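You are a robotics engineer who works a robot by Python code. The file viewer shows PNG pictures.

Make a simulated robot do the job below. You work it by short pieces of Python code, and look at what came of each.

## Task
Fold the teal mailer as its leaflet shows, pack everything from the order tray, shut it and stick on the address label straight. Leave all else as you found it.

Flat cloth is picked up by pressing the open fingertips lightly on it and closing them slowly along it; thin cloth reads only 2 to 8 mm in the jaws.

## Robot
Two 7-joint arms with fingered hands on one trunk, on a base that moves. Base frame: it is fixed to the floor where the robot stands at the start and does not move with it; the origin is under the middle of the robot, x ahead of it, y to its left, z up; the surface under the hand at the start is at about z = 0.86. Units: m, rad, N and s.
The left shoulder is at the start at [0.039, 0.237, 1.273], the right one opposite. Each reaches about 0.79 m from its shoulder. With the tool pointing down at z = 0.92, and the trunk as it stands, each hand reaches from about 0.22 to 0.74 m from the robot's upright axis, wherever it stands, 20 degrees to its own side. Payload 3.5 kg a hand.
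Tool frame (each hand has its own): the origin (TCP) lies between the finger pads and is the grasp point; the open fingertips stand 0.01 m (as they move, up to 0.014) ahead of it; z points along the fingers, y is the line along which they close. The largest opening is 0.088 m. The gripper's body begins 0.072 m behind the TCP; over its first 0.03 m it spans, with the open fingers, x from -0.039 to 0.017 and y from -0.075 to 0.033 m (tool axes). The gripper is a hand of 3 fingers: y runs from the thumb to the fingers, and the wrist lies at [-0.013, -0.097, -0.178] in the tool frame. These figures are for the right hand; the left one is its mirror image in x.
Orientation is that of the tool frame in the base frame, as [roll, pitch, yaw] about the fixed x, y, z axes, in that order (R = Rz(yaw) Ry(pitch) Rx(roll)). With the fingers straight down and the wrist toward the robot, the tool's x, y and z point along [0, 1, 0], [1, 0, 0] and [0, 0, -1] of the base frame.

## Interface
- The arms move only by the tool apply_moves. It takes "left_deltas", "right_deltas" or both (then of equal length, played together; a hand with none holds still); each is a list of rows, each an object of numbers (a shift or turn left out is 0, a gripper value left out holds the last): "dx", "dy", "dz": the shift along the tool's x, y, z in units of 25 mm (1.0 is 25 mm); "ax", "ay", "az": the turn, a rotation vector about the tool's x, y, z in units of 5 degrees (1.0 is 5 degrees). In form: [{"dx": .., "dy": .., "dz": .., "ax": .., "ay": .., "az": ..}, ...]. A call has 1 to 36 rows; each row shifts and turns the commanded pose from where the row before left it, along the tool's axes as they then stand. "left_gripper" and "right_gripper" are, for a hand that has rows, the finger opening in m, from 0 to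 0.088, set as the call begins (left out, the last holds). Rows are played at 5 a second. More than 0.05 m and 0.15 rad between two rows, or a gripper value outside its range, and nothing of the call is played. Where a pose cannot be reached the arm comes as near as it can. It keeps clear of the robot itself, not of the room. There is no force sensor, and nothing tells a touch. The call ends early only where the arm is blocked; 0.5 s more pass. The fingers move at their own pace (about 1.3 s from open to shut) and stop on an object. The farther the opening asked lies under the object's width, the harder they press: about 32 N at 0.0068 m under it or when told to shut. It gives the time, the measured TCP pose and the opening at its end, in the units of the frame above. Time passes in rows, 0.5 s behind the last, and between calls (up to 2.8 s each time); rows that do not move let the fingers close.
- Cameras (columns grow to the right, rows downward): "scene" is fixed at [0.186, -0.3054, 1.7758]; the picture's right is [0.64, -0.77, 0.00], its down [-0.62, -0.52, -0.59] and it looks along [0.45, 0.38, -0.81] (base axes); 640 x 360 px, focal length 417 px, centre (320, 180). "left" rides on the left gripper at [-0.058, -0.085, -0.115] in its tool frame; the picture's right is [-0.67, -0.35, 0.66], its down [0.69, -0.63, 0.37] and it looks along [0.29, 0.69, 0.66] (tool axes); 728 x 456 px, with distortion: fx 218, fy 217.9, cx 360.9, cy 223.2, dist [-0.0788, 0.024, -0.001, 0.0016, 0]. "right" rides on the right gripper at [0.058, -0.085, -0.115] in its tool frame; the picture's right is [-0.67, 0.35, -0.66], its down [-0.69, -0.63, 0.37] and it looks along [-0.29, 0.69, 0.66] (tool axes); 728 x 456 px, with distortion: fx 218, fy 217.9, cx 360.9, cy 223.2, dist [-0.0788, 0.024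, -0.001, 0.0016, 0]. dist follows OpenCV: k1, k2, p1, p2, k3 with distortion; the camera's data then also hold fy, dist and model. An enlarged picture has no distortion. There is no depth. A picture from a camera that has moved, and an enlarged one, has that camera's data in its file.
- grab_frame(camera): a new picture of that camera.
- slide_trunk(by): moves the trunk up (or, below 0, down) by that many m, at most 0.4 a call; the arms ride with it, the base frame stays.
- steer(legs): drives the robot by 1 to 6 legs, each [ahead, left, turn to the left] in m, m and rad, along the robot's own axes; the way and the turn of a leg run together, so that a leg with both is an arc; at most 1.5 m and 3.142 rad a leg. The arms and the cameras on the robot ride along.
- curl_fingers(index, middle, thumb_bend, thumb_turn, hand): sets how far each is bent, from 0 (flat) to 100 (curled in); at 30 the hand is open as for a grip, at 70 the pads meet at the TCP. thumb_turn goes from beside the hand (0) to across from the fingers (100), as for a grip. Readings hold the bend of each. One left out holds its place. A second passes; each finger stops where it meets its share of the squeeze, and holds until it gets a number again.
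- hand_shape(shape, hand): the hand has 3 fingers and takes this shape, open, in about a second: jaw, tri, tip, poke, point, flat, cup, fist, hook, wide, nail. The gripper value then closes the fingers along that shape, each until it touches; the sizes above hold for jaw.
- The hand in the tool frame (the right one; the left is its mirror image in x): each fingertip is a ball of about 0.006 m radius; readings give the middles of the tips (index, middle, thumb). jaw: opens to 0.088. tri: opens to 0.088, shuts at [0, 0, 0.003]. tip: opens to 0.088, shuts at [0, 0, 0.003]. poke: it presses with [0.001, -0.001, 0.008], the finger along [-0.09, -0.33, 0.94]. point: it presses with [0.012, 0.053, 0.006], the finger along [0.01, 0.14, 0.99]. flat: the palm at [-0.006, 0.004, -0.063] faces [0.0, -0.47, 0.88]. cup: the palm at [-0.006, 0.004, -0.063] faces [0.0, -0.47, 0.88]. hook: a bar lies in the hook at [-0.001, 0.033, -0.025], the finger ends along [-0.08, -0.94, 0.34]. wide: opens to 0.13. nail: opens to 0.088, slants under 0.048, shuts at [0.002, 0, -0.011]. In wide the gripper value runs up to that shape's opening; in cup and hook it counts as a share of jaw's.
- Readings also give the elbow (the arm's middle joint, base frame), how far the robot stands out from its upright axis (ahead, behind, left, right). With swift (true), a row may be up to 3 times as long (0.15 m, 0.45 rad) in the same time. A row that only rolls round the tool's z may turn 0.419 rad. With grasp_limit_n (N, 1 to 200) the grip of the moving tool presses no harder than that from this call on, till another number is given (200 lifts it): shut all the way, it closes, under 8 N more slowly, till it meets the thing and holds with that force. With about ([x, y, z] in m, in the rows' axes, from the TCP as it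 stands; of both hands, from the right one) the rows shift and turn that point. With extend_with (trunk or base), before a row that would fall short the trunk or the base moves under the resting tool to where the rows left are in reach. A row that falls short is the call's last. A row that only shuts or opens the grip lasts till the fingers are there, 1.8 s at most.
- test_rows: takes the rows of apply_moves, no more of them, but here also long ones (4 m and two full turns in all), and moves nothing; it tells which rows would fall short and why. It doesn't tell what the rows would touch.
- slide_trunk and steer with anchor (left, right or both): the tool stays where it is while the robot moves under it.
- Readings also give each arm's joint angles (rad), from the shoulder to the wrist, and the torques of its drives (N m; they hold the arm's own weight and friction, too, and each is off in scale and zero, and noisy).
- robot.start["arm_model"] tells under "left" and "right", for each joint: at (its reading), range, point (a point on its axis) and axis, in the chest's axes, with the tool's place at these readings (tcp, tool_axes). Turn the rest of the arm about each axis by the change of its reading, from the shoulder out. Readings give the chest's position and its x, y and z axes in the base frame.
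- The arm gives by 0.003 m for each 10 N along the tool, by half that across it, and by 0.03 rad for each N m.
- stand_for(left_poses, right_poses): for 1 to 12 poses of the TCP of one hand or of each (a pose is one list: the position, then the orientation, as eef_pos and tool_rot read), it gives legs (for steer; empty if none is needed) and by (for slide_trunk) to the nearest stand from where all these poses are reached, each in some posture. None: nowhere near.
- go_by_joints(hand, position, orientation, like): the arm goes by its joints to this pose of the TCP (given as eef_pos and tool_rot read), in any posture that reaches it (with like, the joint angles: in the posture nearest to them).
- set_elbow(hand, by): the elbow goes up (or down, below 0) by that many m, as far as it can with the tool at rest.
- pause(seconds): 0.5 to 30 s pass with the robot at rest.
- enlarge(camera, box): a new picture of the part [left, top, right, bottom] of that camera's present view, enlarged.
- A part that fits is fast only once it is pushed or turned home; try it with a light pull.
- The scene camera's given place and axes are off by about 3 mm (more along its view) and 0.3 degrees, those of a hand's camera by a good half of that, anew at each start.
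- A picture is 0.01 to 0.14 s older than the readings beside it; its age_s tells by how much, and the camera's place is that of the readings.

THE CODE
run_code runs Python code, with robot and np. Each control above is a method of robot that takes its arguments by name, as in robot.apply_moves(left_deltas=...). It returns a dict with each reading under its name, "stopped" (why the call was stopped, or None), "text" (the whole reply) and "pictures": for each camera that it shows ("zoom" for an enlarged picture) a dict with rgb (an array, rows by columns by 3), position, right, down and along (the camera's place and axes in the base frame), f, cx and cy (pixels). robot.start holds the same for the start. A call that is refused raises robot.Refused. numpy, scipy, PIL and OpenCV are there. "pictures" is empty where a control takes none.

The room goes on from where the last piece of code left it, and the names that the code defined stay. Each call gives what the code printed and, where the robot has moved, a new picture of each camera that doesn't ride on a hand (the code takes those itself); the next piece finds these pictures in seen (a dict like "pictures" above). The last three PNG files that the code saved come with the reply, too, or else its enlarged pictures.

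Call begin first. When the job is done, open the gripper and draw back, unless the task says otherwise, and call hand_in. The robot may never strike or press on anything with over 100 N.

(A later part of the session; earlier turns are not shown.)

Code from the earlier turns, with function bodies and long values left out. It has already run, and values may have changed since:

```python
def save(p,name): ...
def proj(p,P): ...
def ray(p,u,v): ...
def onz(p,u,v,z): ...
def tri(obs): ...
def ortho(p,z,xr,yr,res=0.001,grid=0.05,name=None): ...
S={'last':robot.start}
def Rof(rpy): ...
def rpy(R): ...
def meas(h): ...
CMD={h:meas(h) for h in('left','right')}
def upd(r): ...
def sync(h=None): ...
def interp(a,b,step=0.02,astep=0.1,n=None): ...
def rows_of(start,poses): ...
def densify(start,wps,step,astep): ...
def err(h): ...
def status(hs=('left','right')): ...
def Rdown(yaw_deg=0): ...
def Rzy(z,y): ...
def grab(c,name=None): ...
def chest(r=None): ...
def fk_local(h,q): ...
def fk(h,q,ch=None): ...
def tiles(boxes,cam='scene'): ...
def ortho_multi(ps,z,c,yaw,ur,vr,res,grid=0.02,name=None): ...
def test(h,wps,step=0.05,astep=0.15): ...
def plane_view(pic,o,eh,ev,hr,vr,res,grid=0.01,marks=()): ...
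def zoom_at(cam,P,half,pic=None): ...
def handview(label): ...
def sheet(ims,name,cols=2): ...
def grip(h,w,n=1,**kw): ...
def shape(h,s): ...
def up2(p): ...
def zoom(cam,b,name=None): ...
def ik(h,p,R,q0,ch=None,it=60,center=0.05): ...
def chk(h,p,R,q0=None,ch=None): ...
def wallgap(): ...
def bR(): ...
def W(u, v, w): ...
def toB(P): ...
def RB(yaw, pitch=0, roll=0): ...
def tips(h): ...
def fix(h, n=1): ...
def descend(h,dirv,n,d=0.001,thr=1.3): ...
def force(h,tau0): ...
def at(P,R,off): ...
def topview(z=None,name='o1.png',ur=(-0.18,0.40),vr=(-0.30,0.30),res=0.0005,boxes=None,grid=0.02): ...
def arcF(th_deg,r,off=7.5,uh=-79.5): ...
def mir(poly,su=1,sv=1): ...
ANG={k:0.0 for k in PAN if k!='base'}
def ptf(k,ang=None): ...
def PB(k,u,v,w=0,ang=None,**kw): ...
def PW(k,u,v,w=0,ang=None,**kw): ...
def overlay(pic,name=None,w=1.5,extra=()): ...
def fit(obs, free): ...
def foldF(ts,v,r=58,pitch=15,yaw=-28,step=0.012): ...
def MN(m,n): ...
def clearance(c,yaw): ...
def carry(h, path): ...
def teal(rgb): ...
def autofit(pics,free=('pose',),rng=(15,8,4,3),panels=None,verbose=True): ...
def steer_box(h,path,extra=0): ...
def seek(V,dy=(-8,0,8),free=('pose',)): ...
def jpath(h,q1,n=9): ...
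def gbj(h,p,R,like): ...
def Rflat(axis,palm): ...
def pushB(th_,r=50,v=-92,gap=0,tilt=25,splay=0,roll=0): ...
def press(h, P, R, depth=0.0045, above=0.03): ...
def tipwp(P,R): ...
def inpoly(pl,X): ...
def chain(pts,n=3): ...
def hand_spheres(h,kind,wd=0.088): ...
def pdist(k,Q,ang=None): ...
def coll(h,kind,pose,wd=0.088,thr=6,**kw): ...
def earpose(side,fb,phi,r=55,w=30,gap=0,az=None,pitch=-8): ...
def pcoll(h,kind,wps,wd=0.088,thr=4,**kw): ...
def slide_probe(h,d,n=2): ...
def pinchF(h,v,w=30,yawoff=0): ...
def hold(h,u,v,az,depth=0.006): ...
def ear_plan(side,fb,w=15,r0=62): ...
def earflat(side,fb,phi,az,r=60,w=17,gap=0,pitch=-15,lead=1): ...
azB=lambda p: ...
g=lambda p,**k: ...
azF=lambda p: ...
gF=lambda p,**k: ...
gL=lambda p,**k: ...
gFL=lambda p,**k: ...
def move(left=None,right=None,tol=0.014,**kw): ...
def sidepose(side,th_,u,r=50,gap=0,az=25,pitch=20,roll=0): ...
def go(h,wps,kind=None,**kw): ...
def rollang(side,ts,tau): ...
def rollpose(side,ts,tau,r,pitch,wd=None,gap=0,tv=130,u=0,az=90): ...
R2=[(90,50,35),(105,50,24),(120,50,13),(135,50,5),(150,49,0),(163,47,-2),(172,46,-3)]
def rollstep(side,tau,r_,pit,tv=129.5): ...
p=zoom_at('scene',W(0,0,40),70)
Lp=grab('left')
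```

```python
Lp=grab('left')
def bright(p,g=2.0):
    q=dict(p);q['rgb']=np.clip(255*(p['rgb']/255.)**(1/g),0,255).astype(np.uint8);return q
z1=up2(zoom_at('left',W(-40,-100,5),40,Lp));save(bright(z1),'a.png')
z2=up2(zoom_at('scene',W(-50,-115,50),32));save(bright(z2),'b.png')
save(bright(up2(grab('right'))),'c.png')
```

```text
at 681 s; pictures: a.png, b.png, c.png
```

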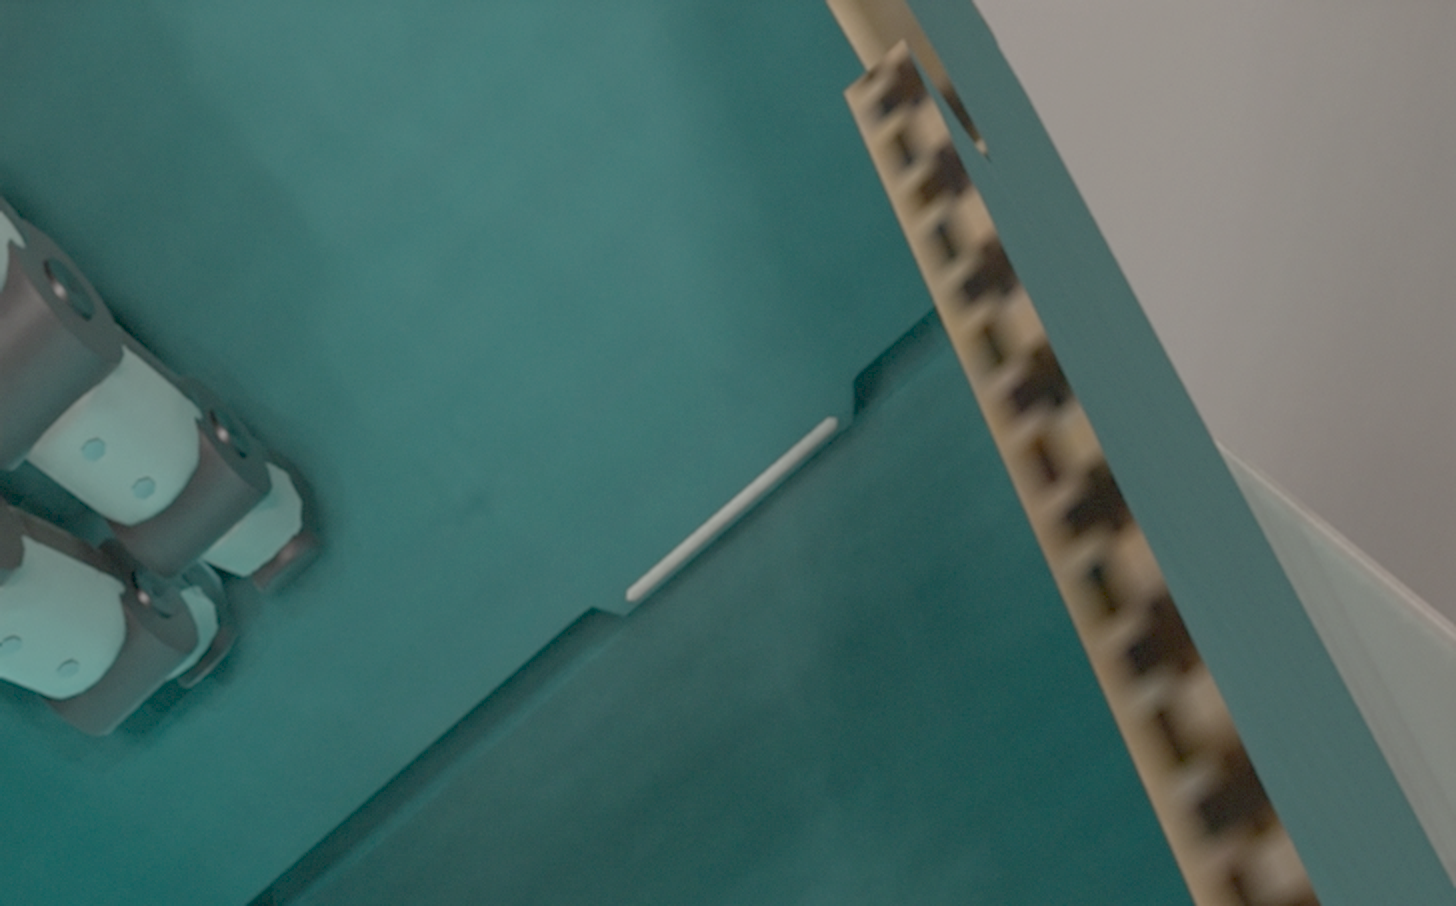

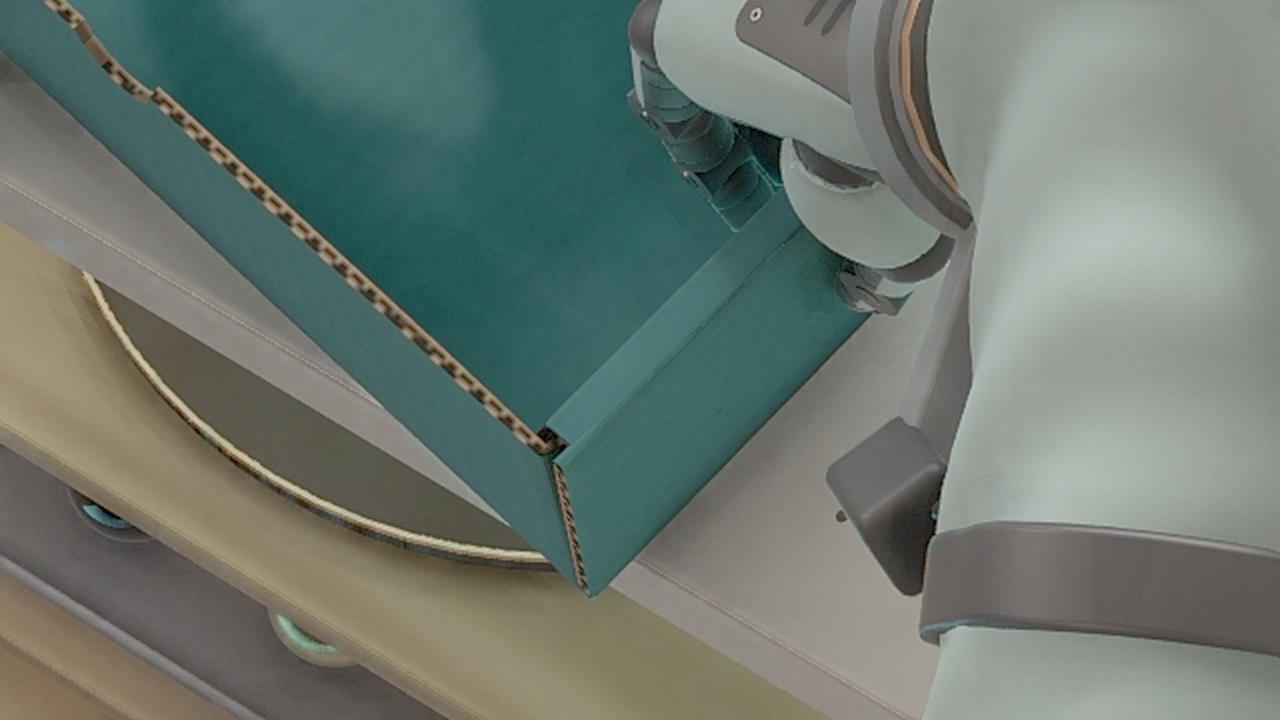

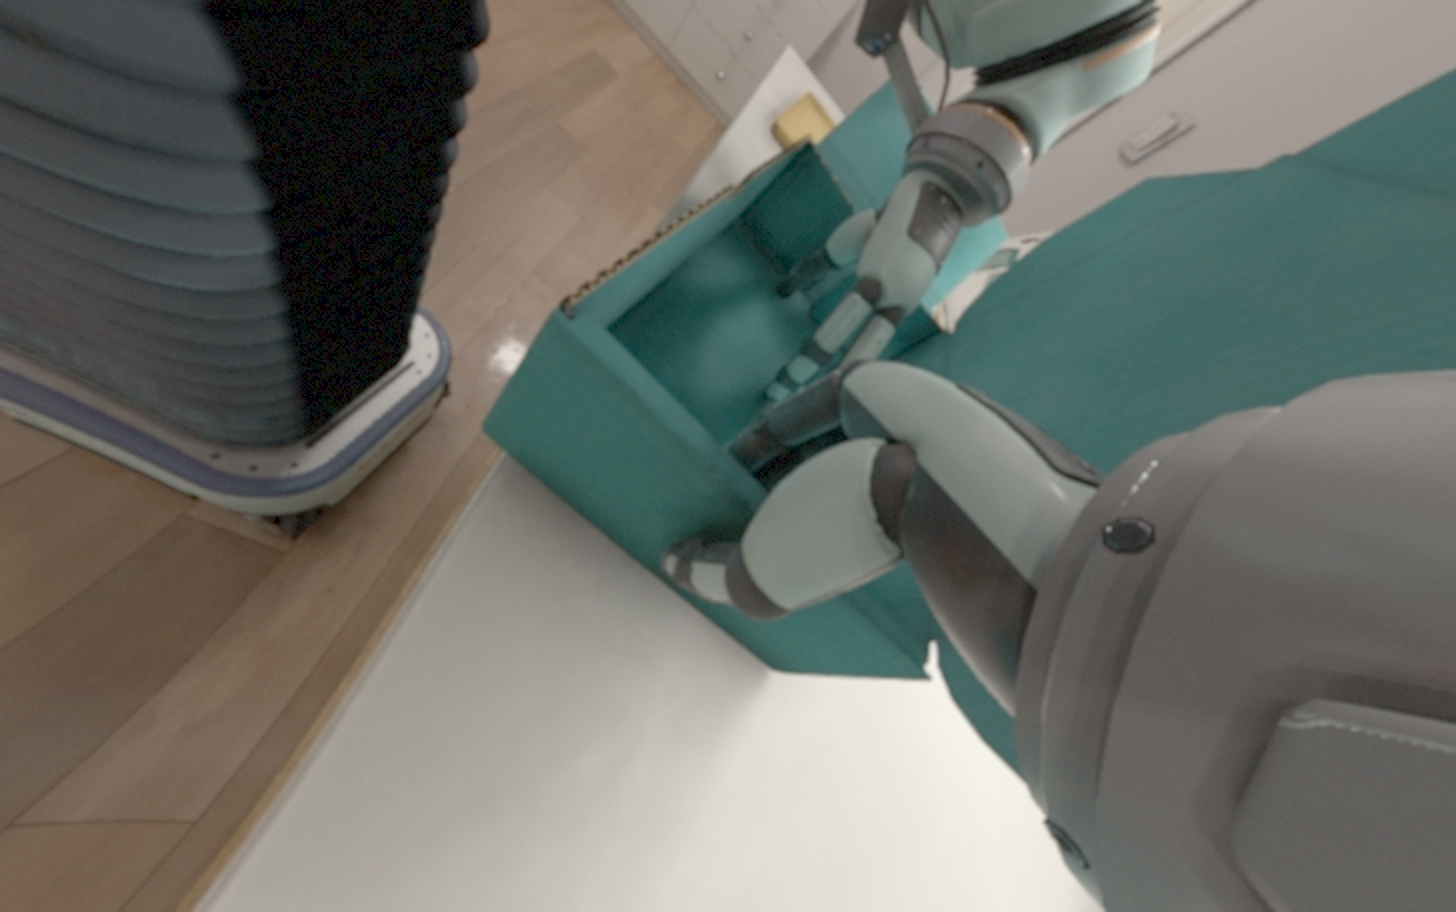

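```python
print(toB(CMD['right'][0]))
for w in (34,28,22,18):
    for pit in (-8,-3,3):
        ps=(W(-2,-115,w),RB(90,pit))
        print(w,pit,coll('right','jaw',ps,0.018,thr=5,**rollang(-1,90,166)))
```

```text
[  -2.     -115.9364   32.6434]
34 -8 ['index-IR:-3', 'middle-eBR:1', 'middle-IR:-3', 'thumb-SR:1', 'thumb-spR:2']
34 -3 ['index-IR:-2', 'middle-eBR:1', 'middle-IR:-2', 'thumb-SR:0']
34 3 ['index-IR:-2', 'middle-eBR:1', 'middle-IR:-1', 'thumb-SR:0']
28 -8 ['index-IR:-4', 'middle-eBR:1', 'middle-IR:-4', 'thumb-SR:-1', 'thumb-spR:-0', 'thumb-IR:5']
28 -3 ['index-IR:-4', 'middle-eBR:1', 'middle-IR:-4', 'thumb-SR:0', 'thumb-spR:3']
28 3 ['index-IR:-3', 'middle-eBR:1', 'middle-IR:-3', 'thumb-SR:0']
22 -8 ['index-IR:-6', 'middle-eBR:1', 'middle-IR:-6', 'thumb-SR:-3', 'thumb-spR:-3', 'thumb-IR:2']
22 -3 ['index-IR:-5', 'middle-eBR:1', 'middle-IR:-5', 'thumb-SR:0', 'thumb-spR:1']
22 3 ['index-IR:-5', 'middle-eBR:1', 'middle-IR:-4', 'thumb-SR:0']
18 -8 ['index-IR:-6', 'middle-eBR:1', 'middle-IR:-6', 'thumb-SR:-5', 'thumb-spR:-4', 'thumb-IR:1']
18 -3 ['index-IR:-6', 'middle-eBR:1', 'middle-IR:-6', 'thumb-SR:-1', 'thumb-spR:-0', 'thumb-IR:5']
18 3 ['index-IR:-6', 'middle-eBR:1', 'middle-IR:-5', 'thumb-SR:0']
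at 681 s; pictures: none, as the robot has not moved
```

```python
grip('right',0.026)
move(right=[(W(-2,-114.5,21),RB(90,1))],step=0.005,quiet=True)
print(S['last']['right_width'],np.round(toB(tips('right')),1).tolist())
move(right=[(W(-2,-116.5,21),RB(90,1))],rg=0.010,quiet=True)
grip('right',0.010,n=3)
status();print(np.round(toB(tips('right')),1).tolist())
Lp=grab('left');save(bright(up2(zoom_at('left',W(-20,-100,30),70,Lp))),'b.png')
```

```text
0.0279 [[-4.2, -96.0, 21.5], [8.5, -94.8, 20.2], [2.0, -132.1, 20.0]]
left pos [0.4564 0.1474 0.8699] err mm [0.6 2.4 6.6] deg [ 0.5 -0.3 -0.3] w 0.0757 q [ 0.83  0.34 -0.82  1.47  1.39 -1.27 -0.05] t 687.0
right pos [ 0.4496 -0.0178  0.8829] err mm [ 1.7 -1.5 -0.6] deg [-0.1  0.5 -0.2] w 0.0216 q [ 0.52  0.69 -0.35  1.61  1.89 -1.72 -0.47] t 687.0
[[-5.9, -100.9, 18.0], [9.4, -99.7, 17.8], [0.6, -128.7, 18.5]]
at 687 s; pictures: scene, b.png
```

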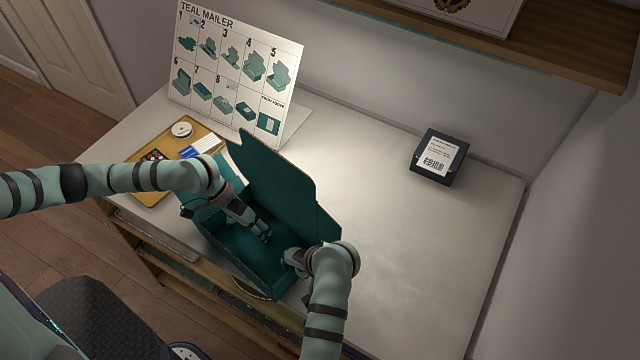

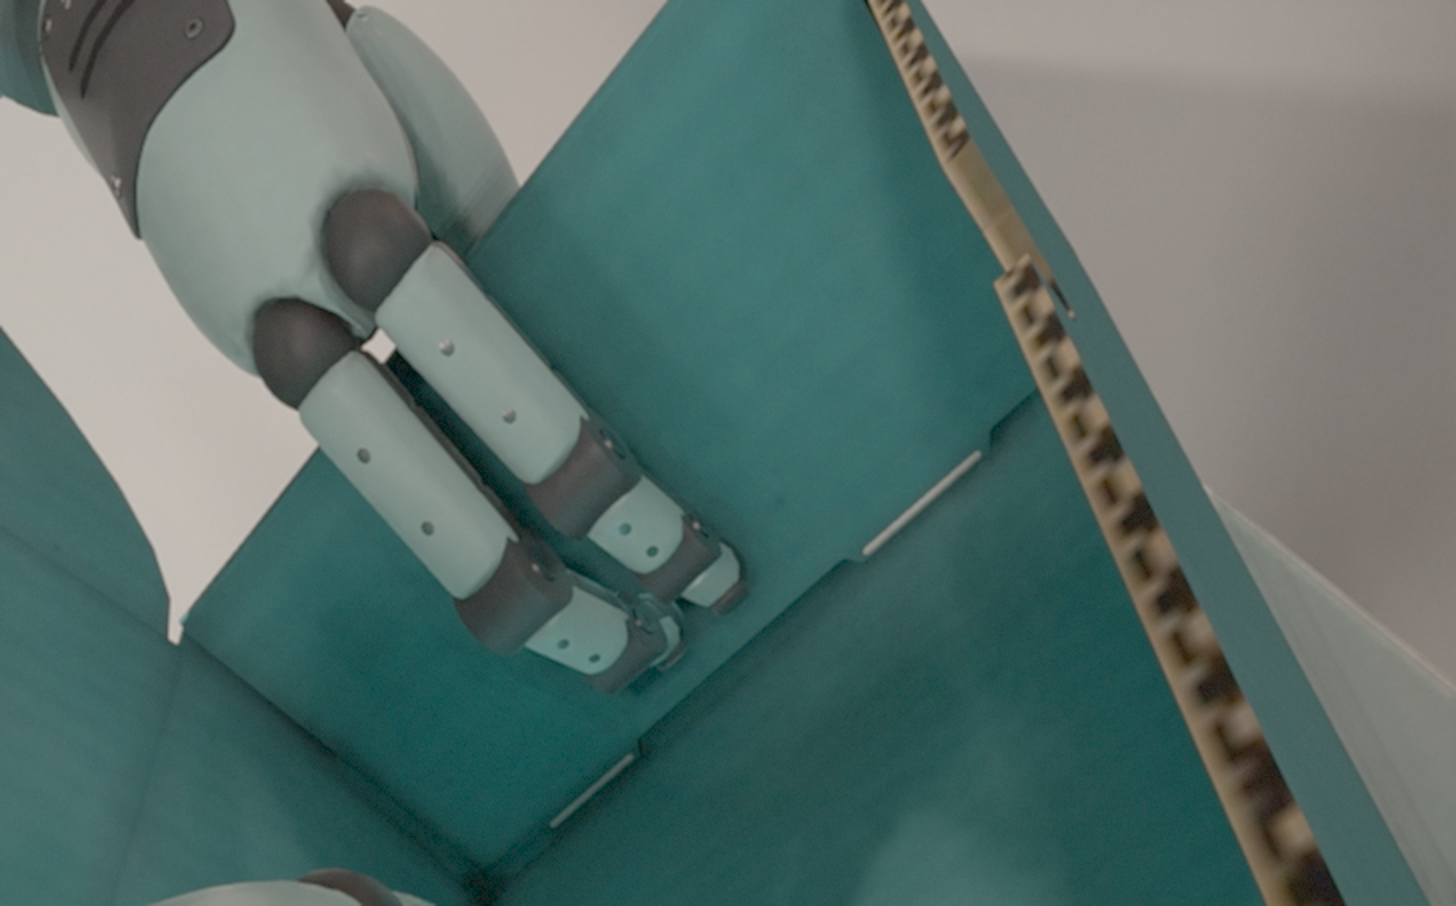

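```python
grip('right',0.006,n=4,grasp_limit_n=34)
status();print(np.round(toB(tips('right')),1).tolist())
Lp=grab('left');save(bright(up2(zoom_at('left',W(-20,-100,30),70,Lp))),'b.png')
print(S['last']['text'])
```

```text
left pos [0.4565 0.147  0.8699] err mm [0.7 2.  6.6] deg [ 0.5 -0.3 -0.2] w 0.0762 q [ 0.83  0.35 -0.82  1.47  1.39 -1.26 -0.05] t 690.2
right pos [ 0.4473 -0.0214  0.8819] err mm [-0.6 -5.1 -1.6] deg [-0.5  0.6 -0.2] w 0.0133 q [ 0.51  0.69 -0.35  1.61  1.89 -1.72 -0.47] t 690.2
[[-6.1, -112.0, 17.8], [6.8, -111.7, 18.6], [-0.8, -127.8, 19.3]]
time: 690.2
left_eef_pos: [0.4565, 0.147, 0.8699]
left_tool_rot: [3.11, -0.008, 0.309]
left_width: 0.0762
left_shape: jaw
left_bend: [32.0, 31.0, 38.0, 97.0]
left_fingertips: [[-0.005, 0.0488, 0.0021], [0.0097, 0.049, 0.0028], [-0.0013, -0.0497, -0.0005]]
left_joint angles: [0.831, 0.346, -0.819, 1.468, 1.388, -1.265, -0.054]
left_joint torques: [9.51, -0.58, -1.36, 0.31, 0.36, -0.27, 0.17]
left_elbow: [0.2372, 0.4625, 1.0246]
right_eef_pos: [0.4473, -0.0214, 0.8819]
right_tool_rot: [3.133, -0.01, 3.102]
right_width: 0.0133
right_shape: jaw
right_bend: [70.0, 68.0, 65.0, 100.0]
right_fingertips: [[0.0037, 0.0096, 0.0017], [-0.0092, 0.0099, 0.0008], [-0.0017, -0.0062, 0.0]]
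right_joint angles: [0.513, 0.691, -0.346, 1.613, 1.89, -1.723, -0.471]
right_joint torques: [14.13, 2.66, 3.73, 4.22, 1.28, 1.2, 0.02]
right_elbow: [0.2002, -0.2369, 1.0213]
right joints allow a turn about the tool's z of: [2.618, -3.665]
trunk travel left (down, up): [-0.297, 0.157]
robot x, y, heading: [-0.0127, 0.1597, 0.059]
stands out: [0.511, 0.231, 0.36, 0.487]
chest position: [-0.0197, 0.1583, 1.2208]
chest axes: [[0.9962, 0.0544, -0.0685], [-0.0545, 0.9985, 0.0012], [0.0684, 0.0025, 0.9977]]
at 690 s; pictures: scene, b.png
```

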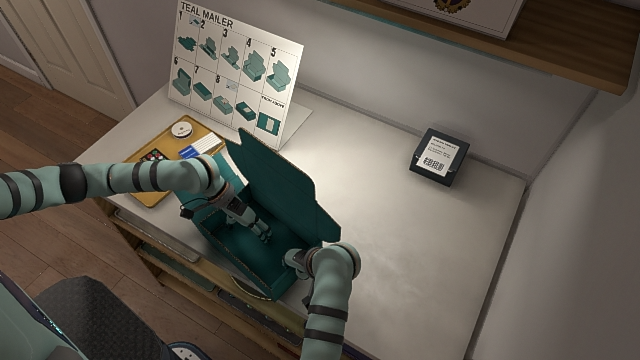

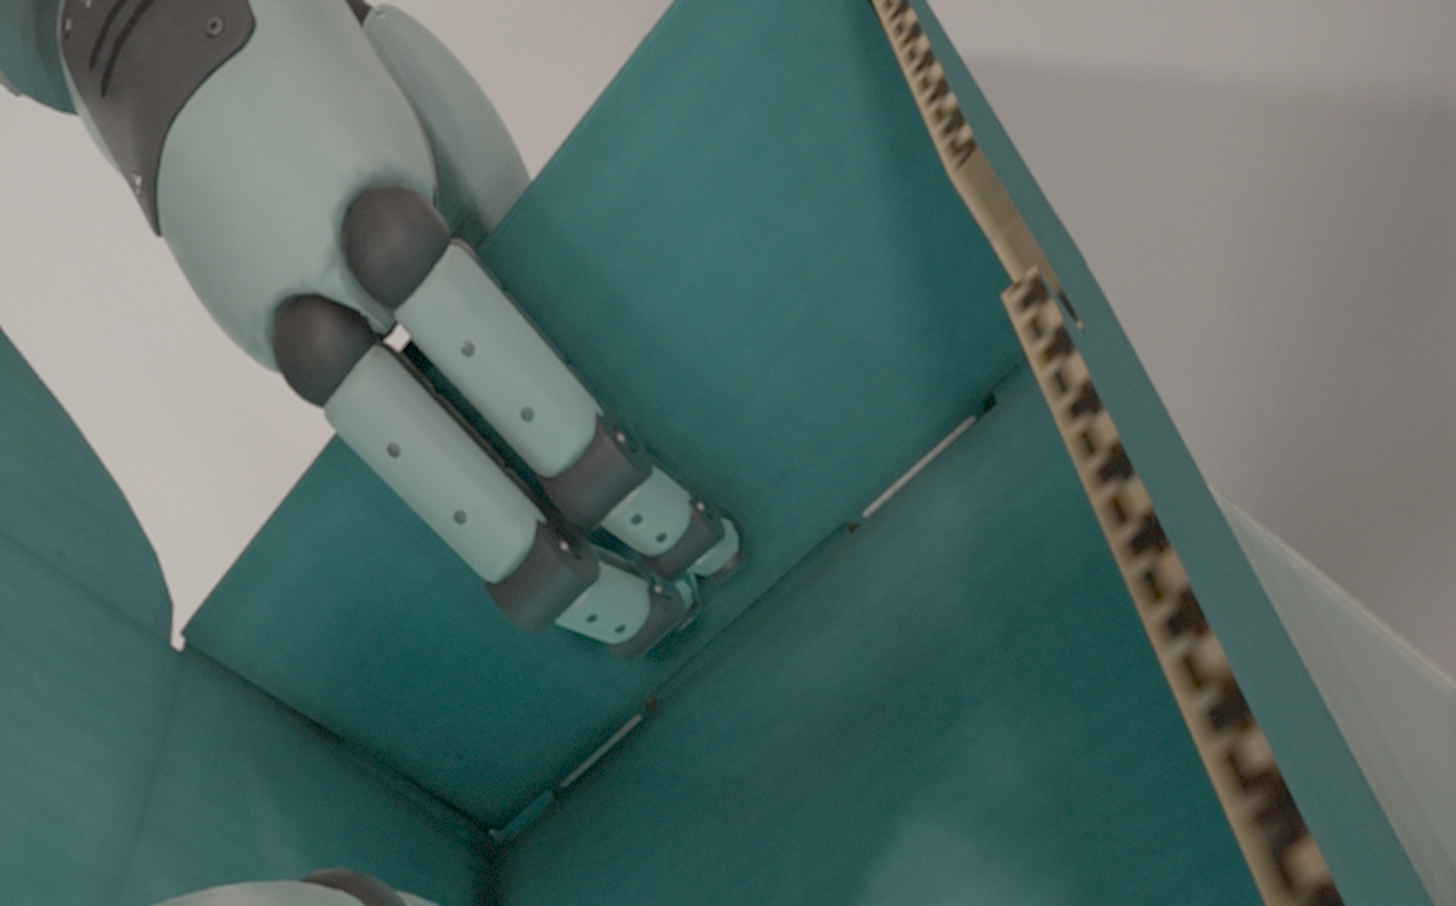

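```python
move(right=[(W(-2,-120.5,21),RB(90,1))],step=0.002)
print(np.round(toB(tips('right')),1).tolist())
Lp=grab('left')
save(bright(up2(zoom_at('left',W(-40,-116,5),38,Lp))),'a.png')
save(bright(up2(zoom_at('left',W(50,-116,5),38,Lp))),'b.png')
save(bright(up2(zoom_at('scene',W(-50,-115,50),32))),'c.png')
```

```text
right pos [ 0.4489 -0.0215  0.882 ] err mm [ 1.1 -1.2 -1.5] deg [-0.2  0.5 -0.1] w 0.0129 q [ 0.51  0.69 -0.34  1.61  1.9  -1.72 -0.49] t 693.2
[[-5.2, -111.6, 17.3], [8.7, -110.7, 19.5], [0.2, -127.1, 19.2]]
at 695 s; pictures: scene, a.png, b.png, c.png
```

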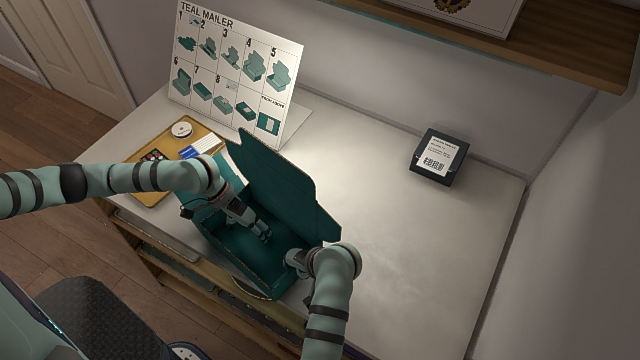

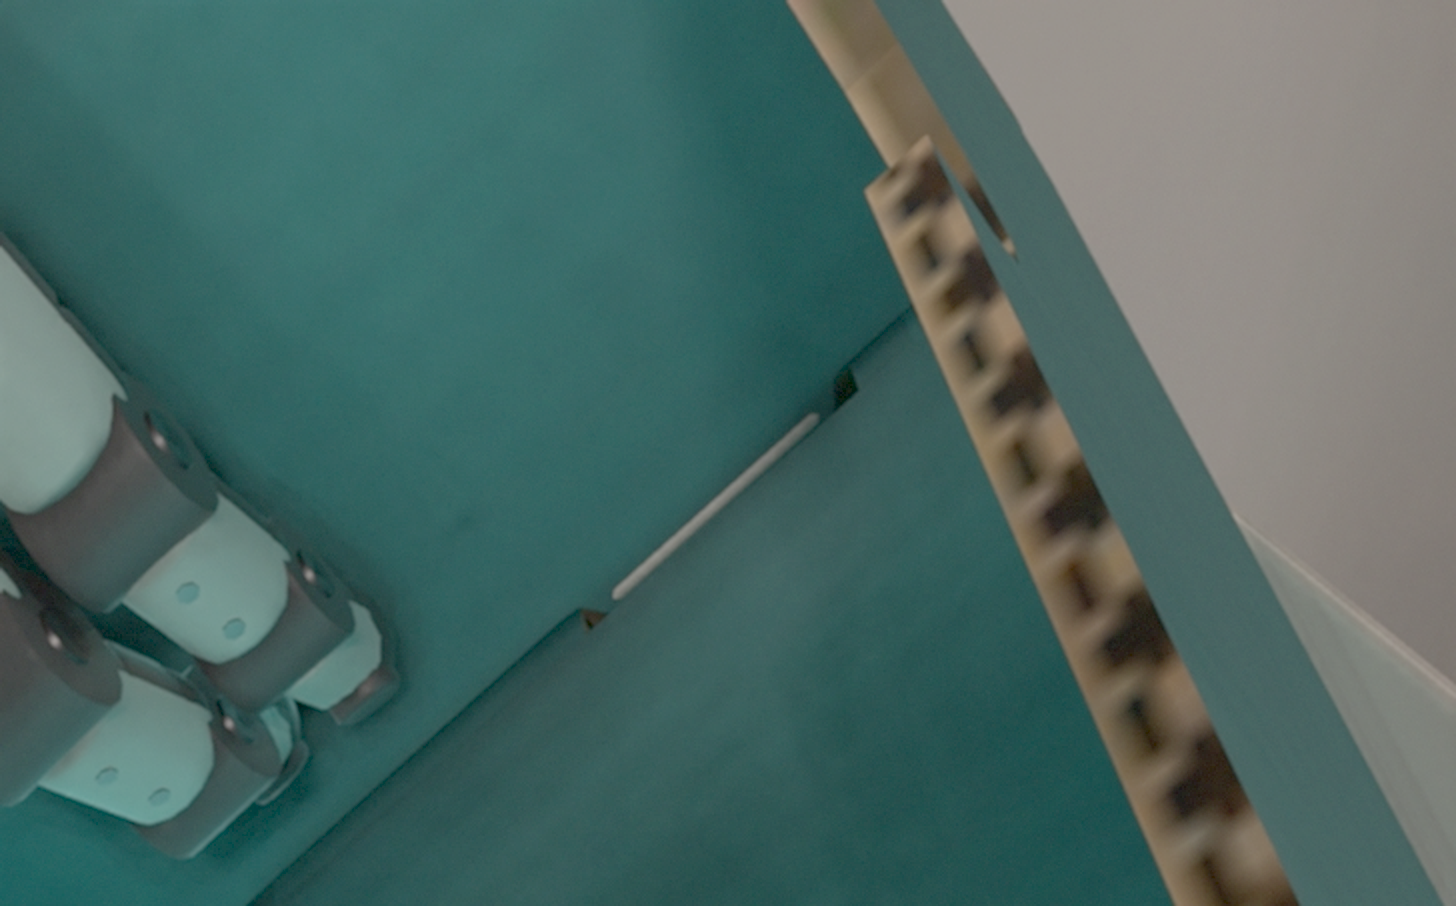

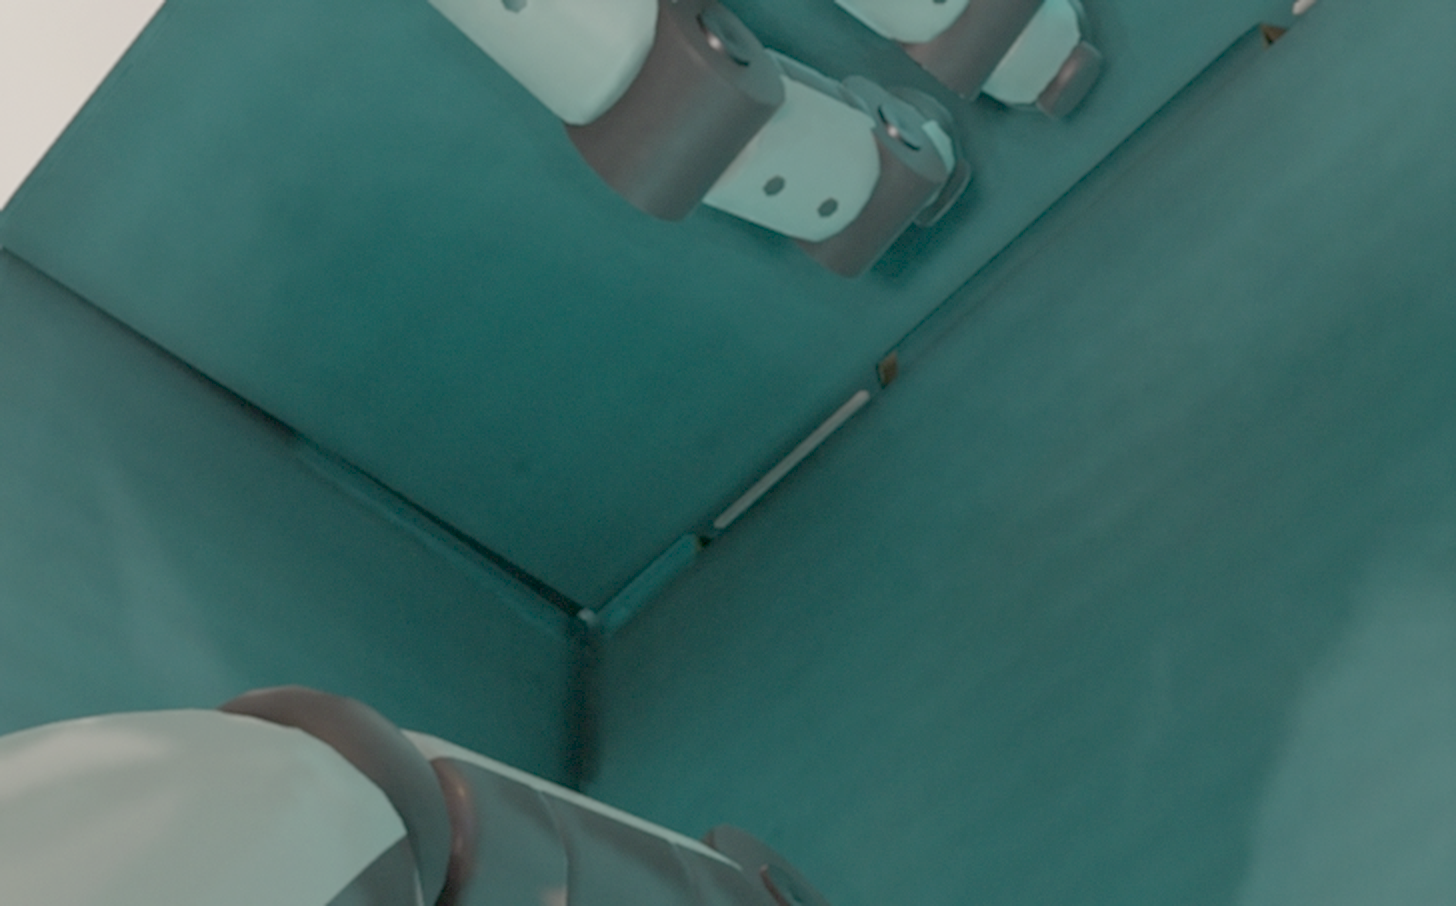

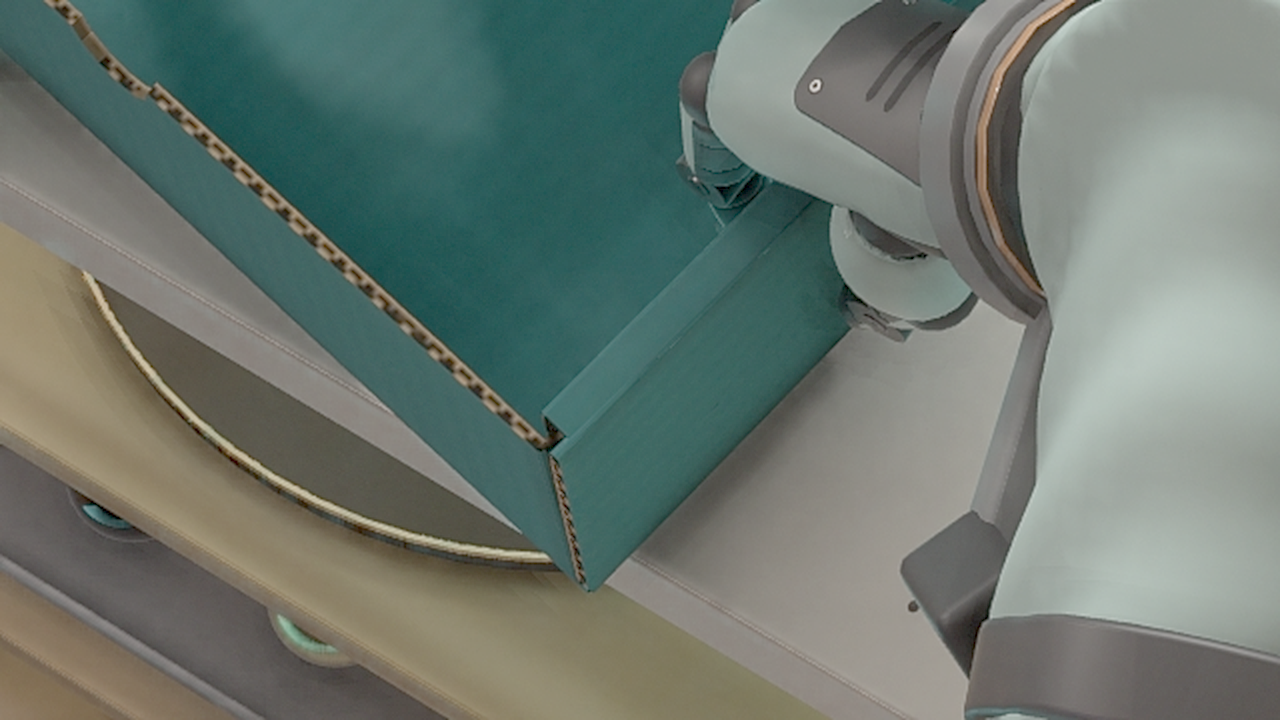

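```python
grip('right',0.016,n=2)
grip('right',0.045,n=2)
status(['right'])
Lp=grab('left')
save(bright(up2(zoom_at('left',W(-20,-100,30),70,Lp))),'a.png')
save(bright(up2(zoom_at('left',W(-40,-116,5),38,Lp))),'b.png')
```

```text
right pos [ 0.4499 -0.0219  0.8835] err mm [ 2.1 -1.6 -0. ] deg [-0.2  0.1 -0.1] w 0.0443 q [ 0.51  0.7  -0.34  1.61  1.9  -1.72 -0.48] t 699.4
at 700 s; pictures: scene, a.png, b.png
```

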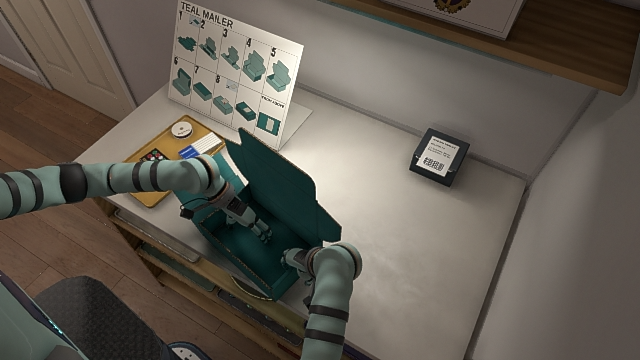

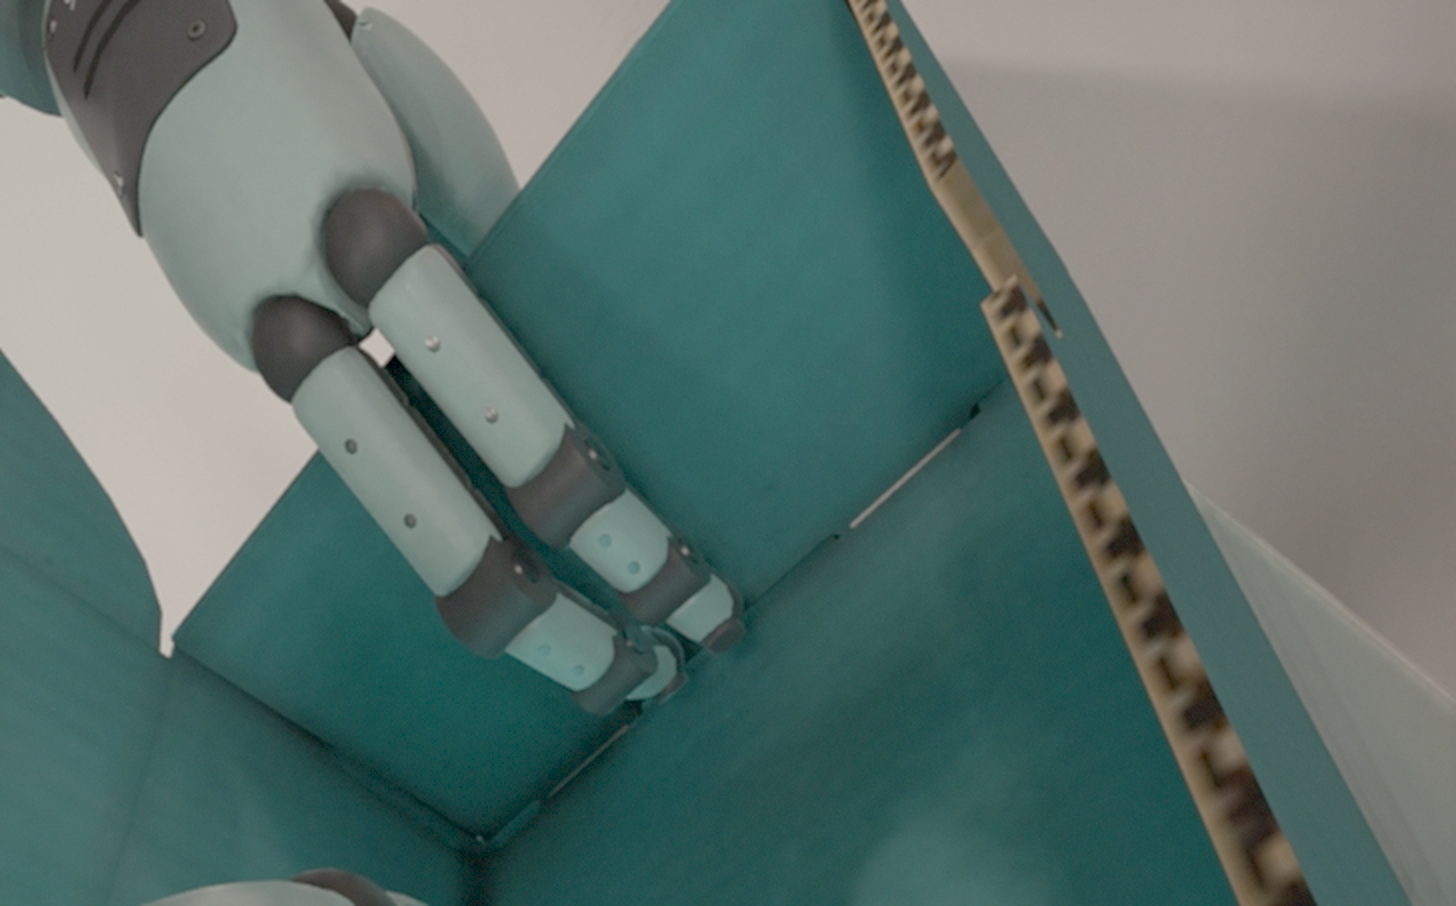

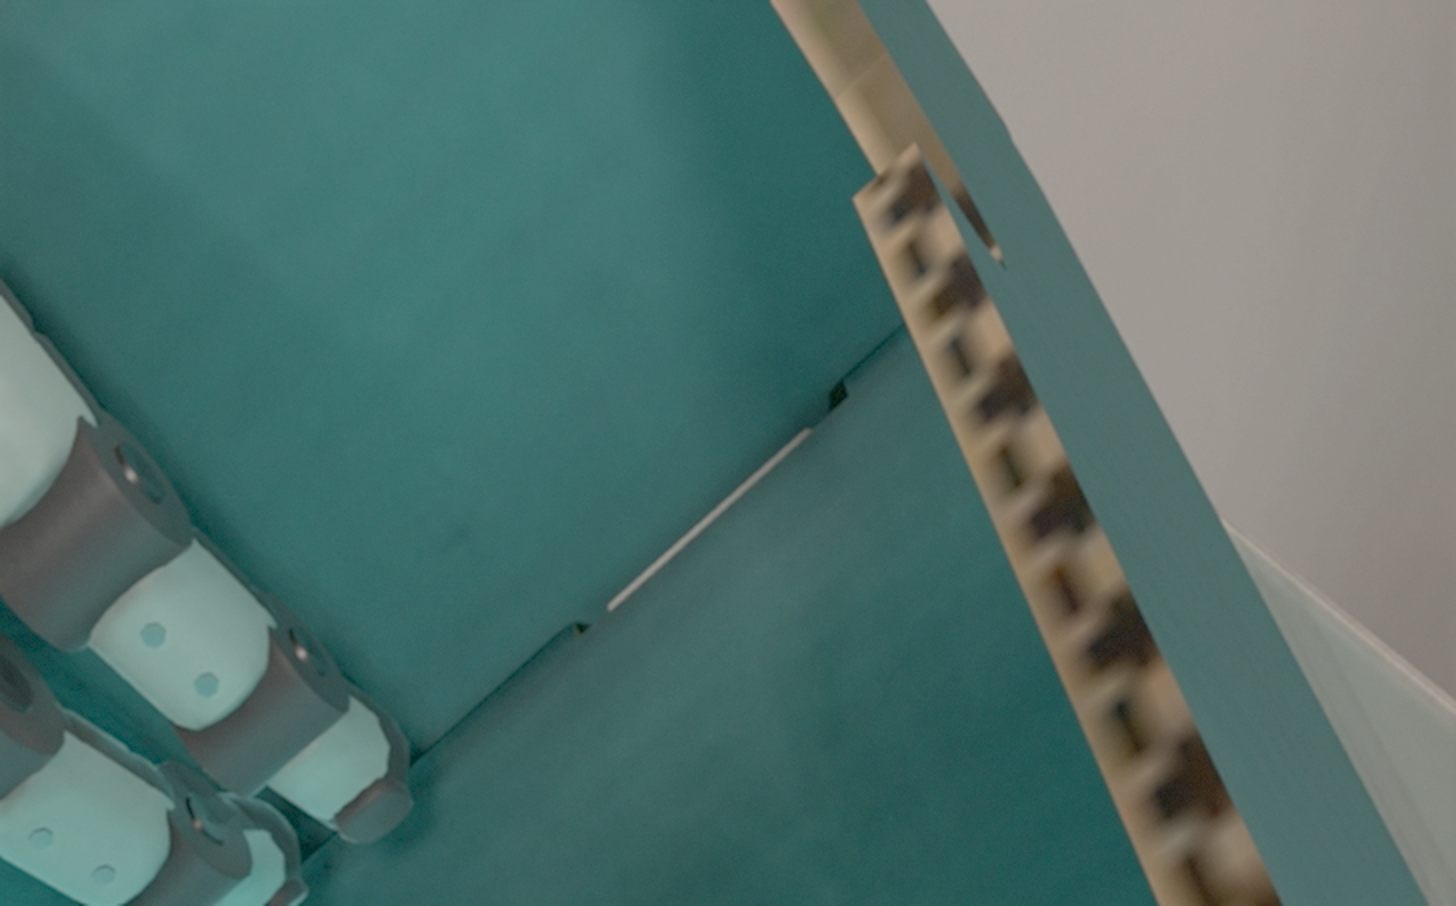

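```python
ANG.update(rollang(-1,90,180))
move(right=[(W(-2,-120.5,125),RB(90,1))],quiet=True)
pl=CMD['left'][0]
move(left=[(pl+[0,0,0.012],None)],step=0.006,quiet=True)
move(left=[(pl+[-0.01,0,0.15],None)])
move(right=[(W(-40,-220,160),RB(60,0))],rg=0.088)
p=up2(zoom_at('scene',W(0,0,60),110))
Lp=up2(grab('left'));Rp=up2(grab('right'))
autofit([p,Rp],free=('pose','lid','SL'),panels=['F','lid','tuck','dR','dL','SR','SL','IL','base'])
overlay(bright(p,1.5),'a.png');overlay(bright(Rp,1.5),'b.png');overlay(bright(Lp,1.5),'c.png')
```

```text
left pos [0.443  0.1492 1.0134] err mm [-2.8  4.2  0.1] deg [-0.1 -0.3 -0.1] w 0.0796 q [ 1.04  0.48 -0.76  1.73  1.62 -1.52  0.31] t 706.9
right pos [ 0.4069 -0.1201  1.0223] err mm [ 0.7 -1.8 -0.2] deg [-0.3  0.3 -0.1] w 0.0871 q [ 0.3   1.16 -0.02  2.06  2.   -1.59  0.11] t 708.6
autofit [0.4559 0.1032] -1.73 {'lid': 5.3, 'SL': 53.1} n 442 med 0.81
at 709 s; pictures: scene, a.png, b.png, c.png
```

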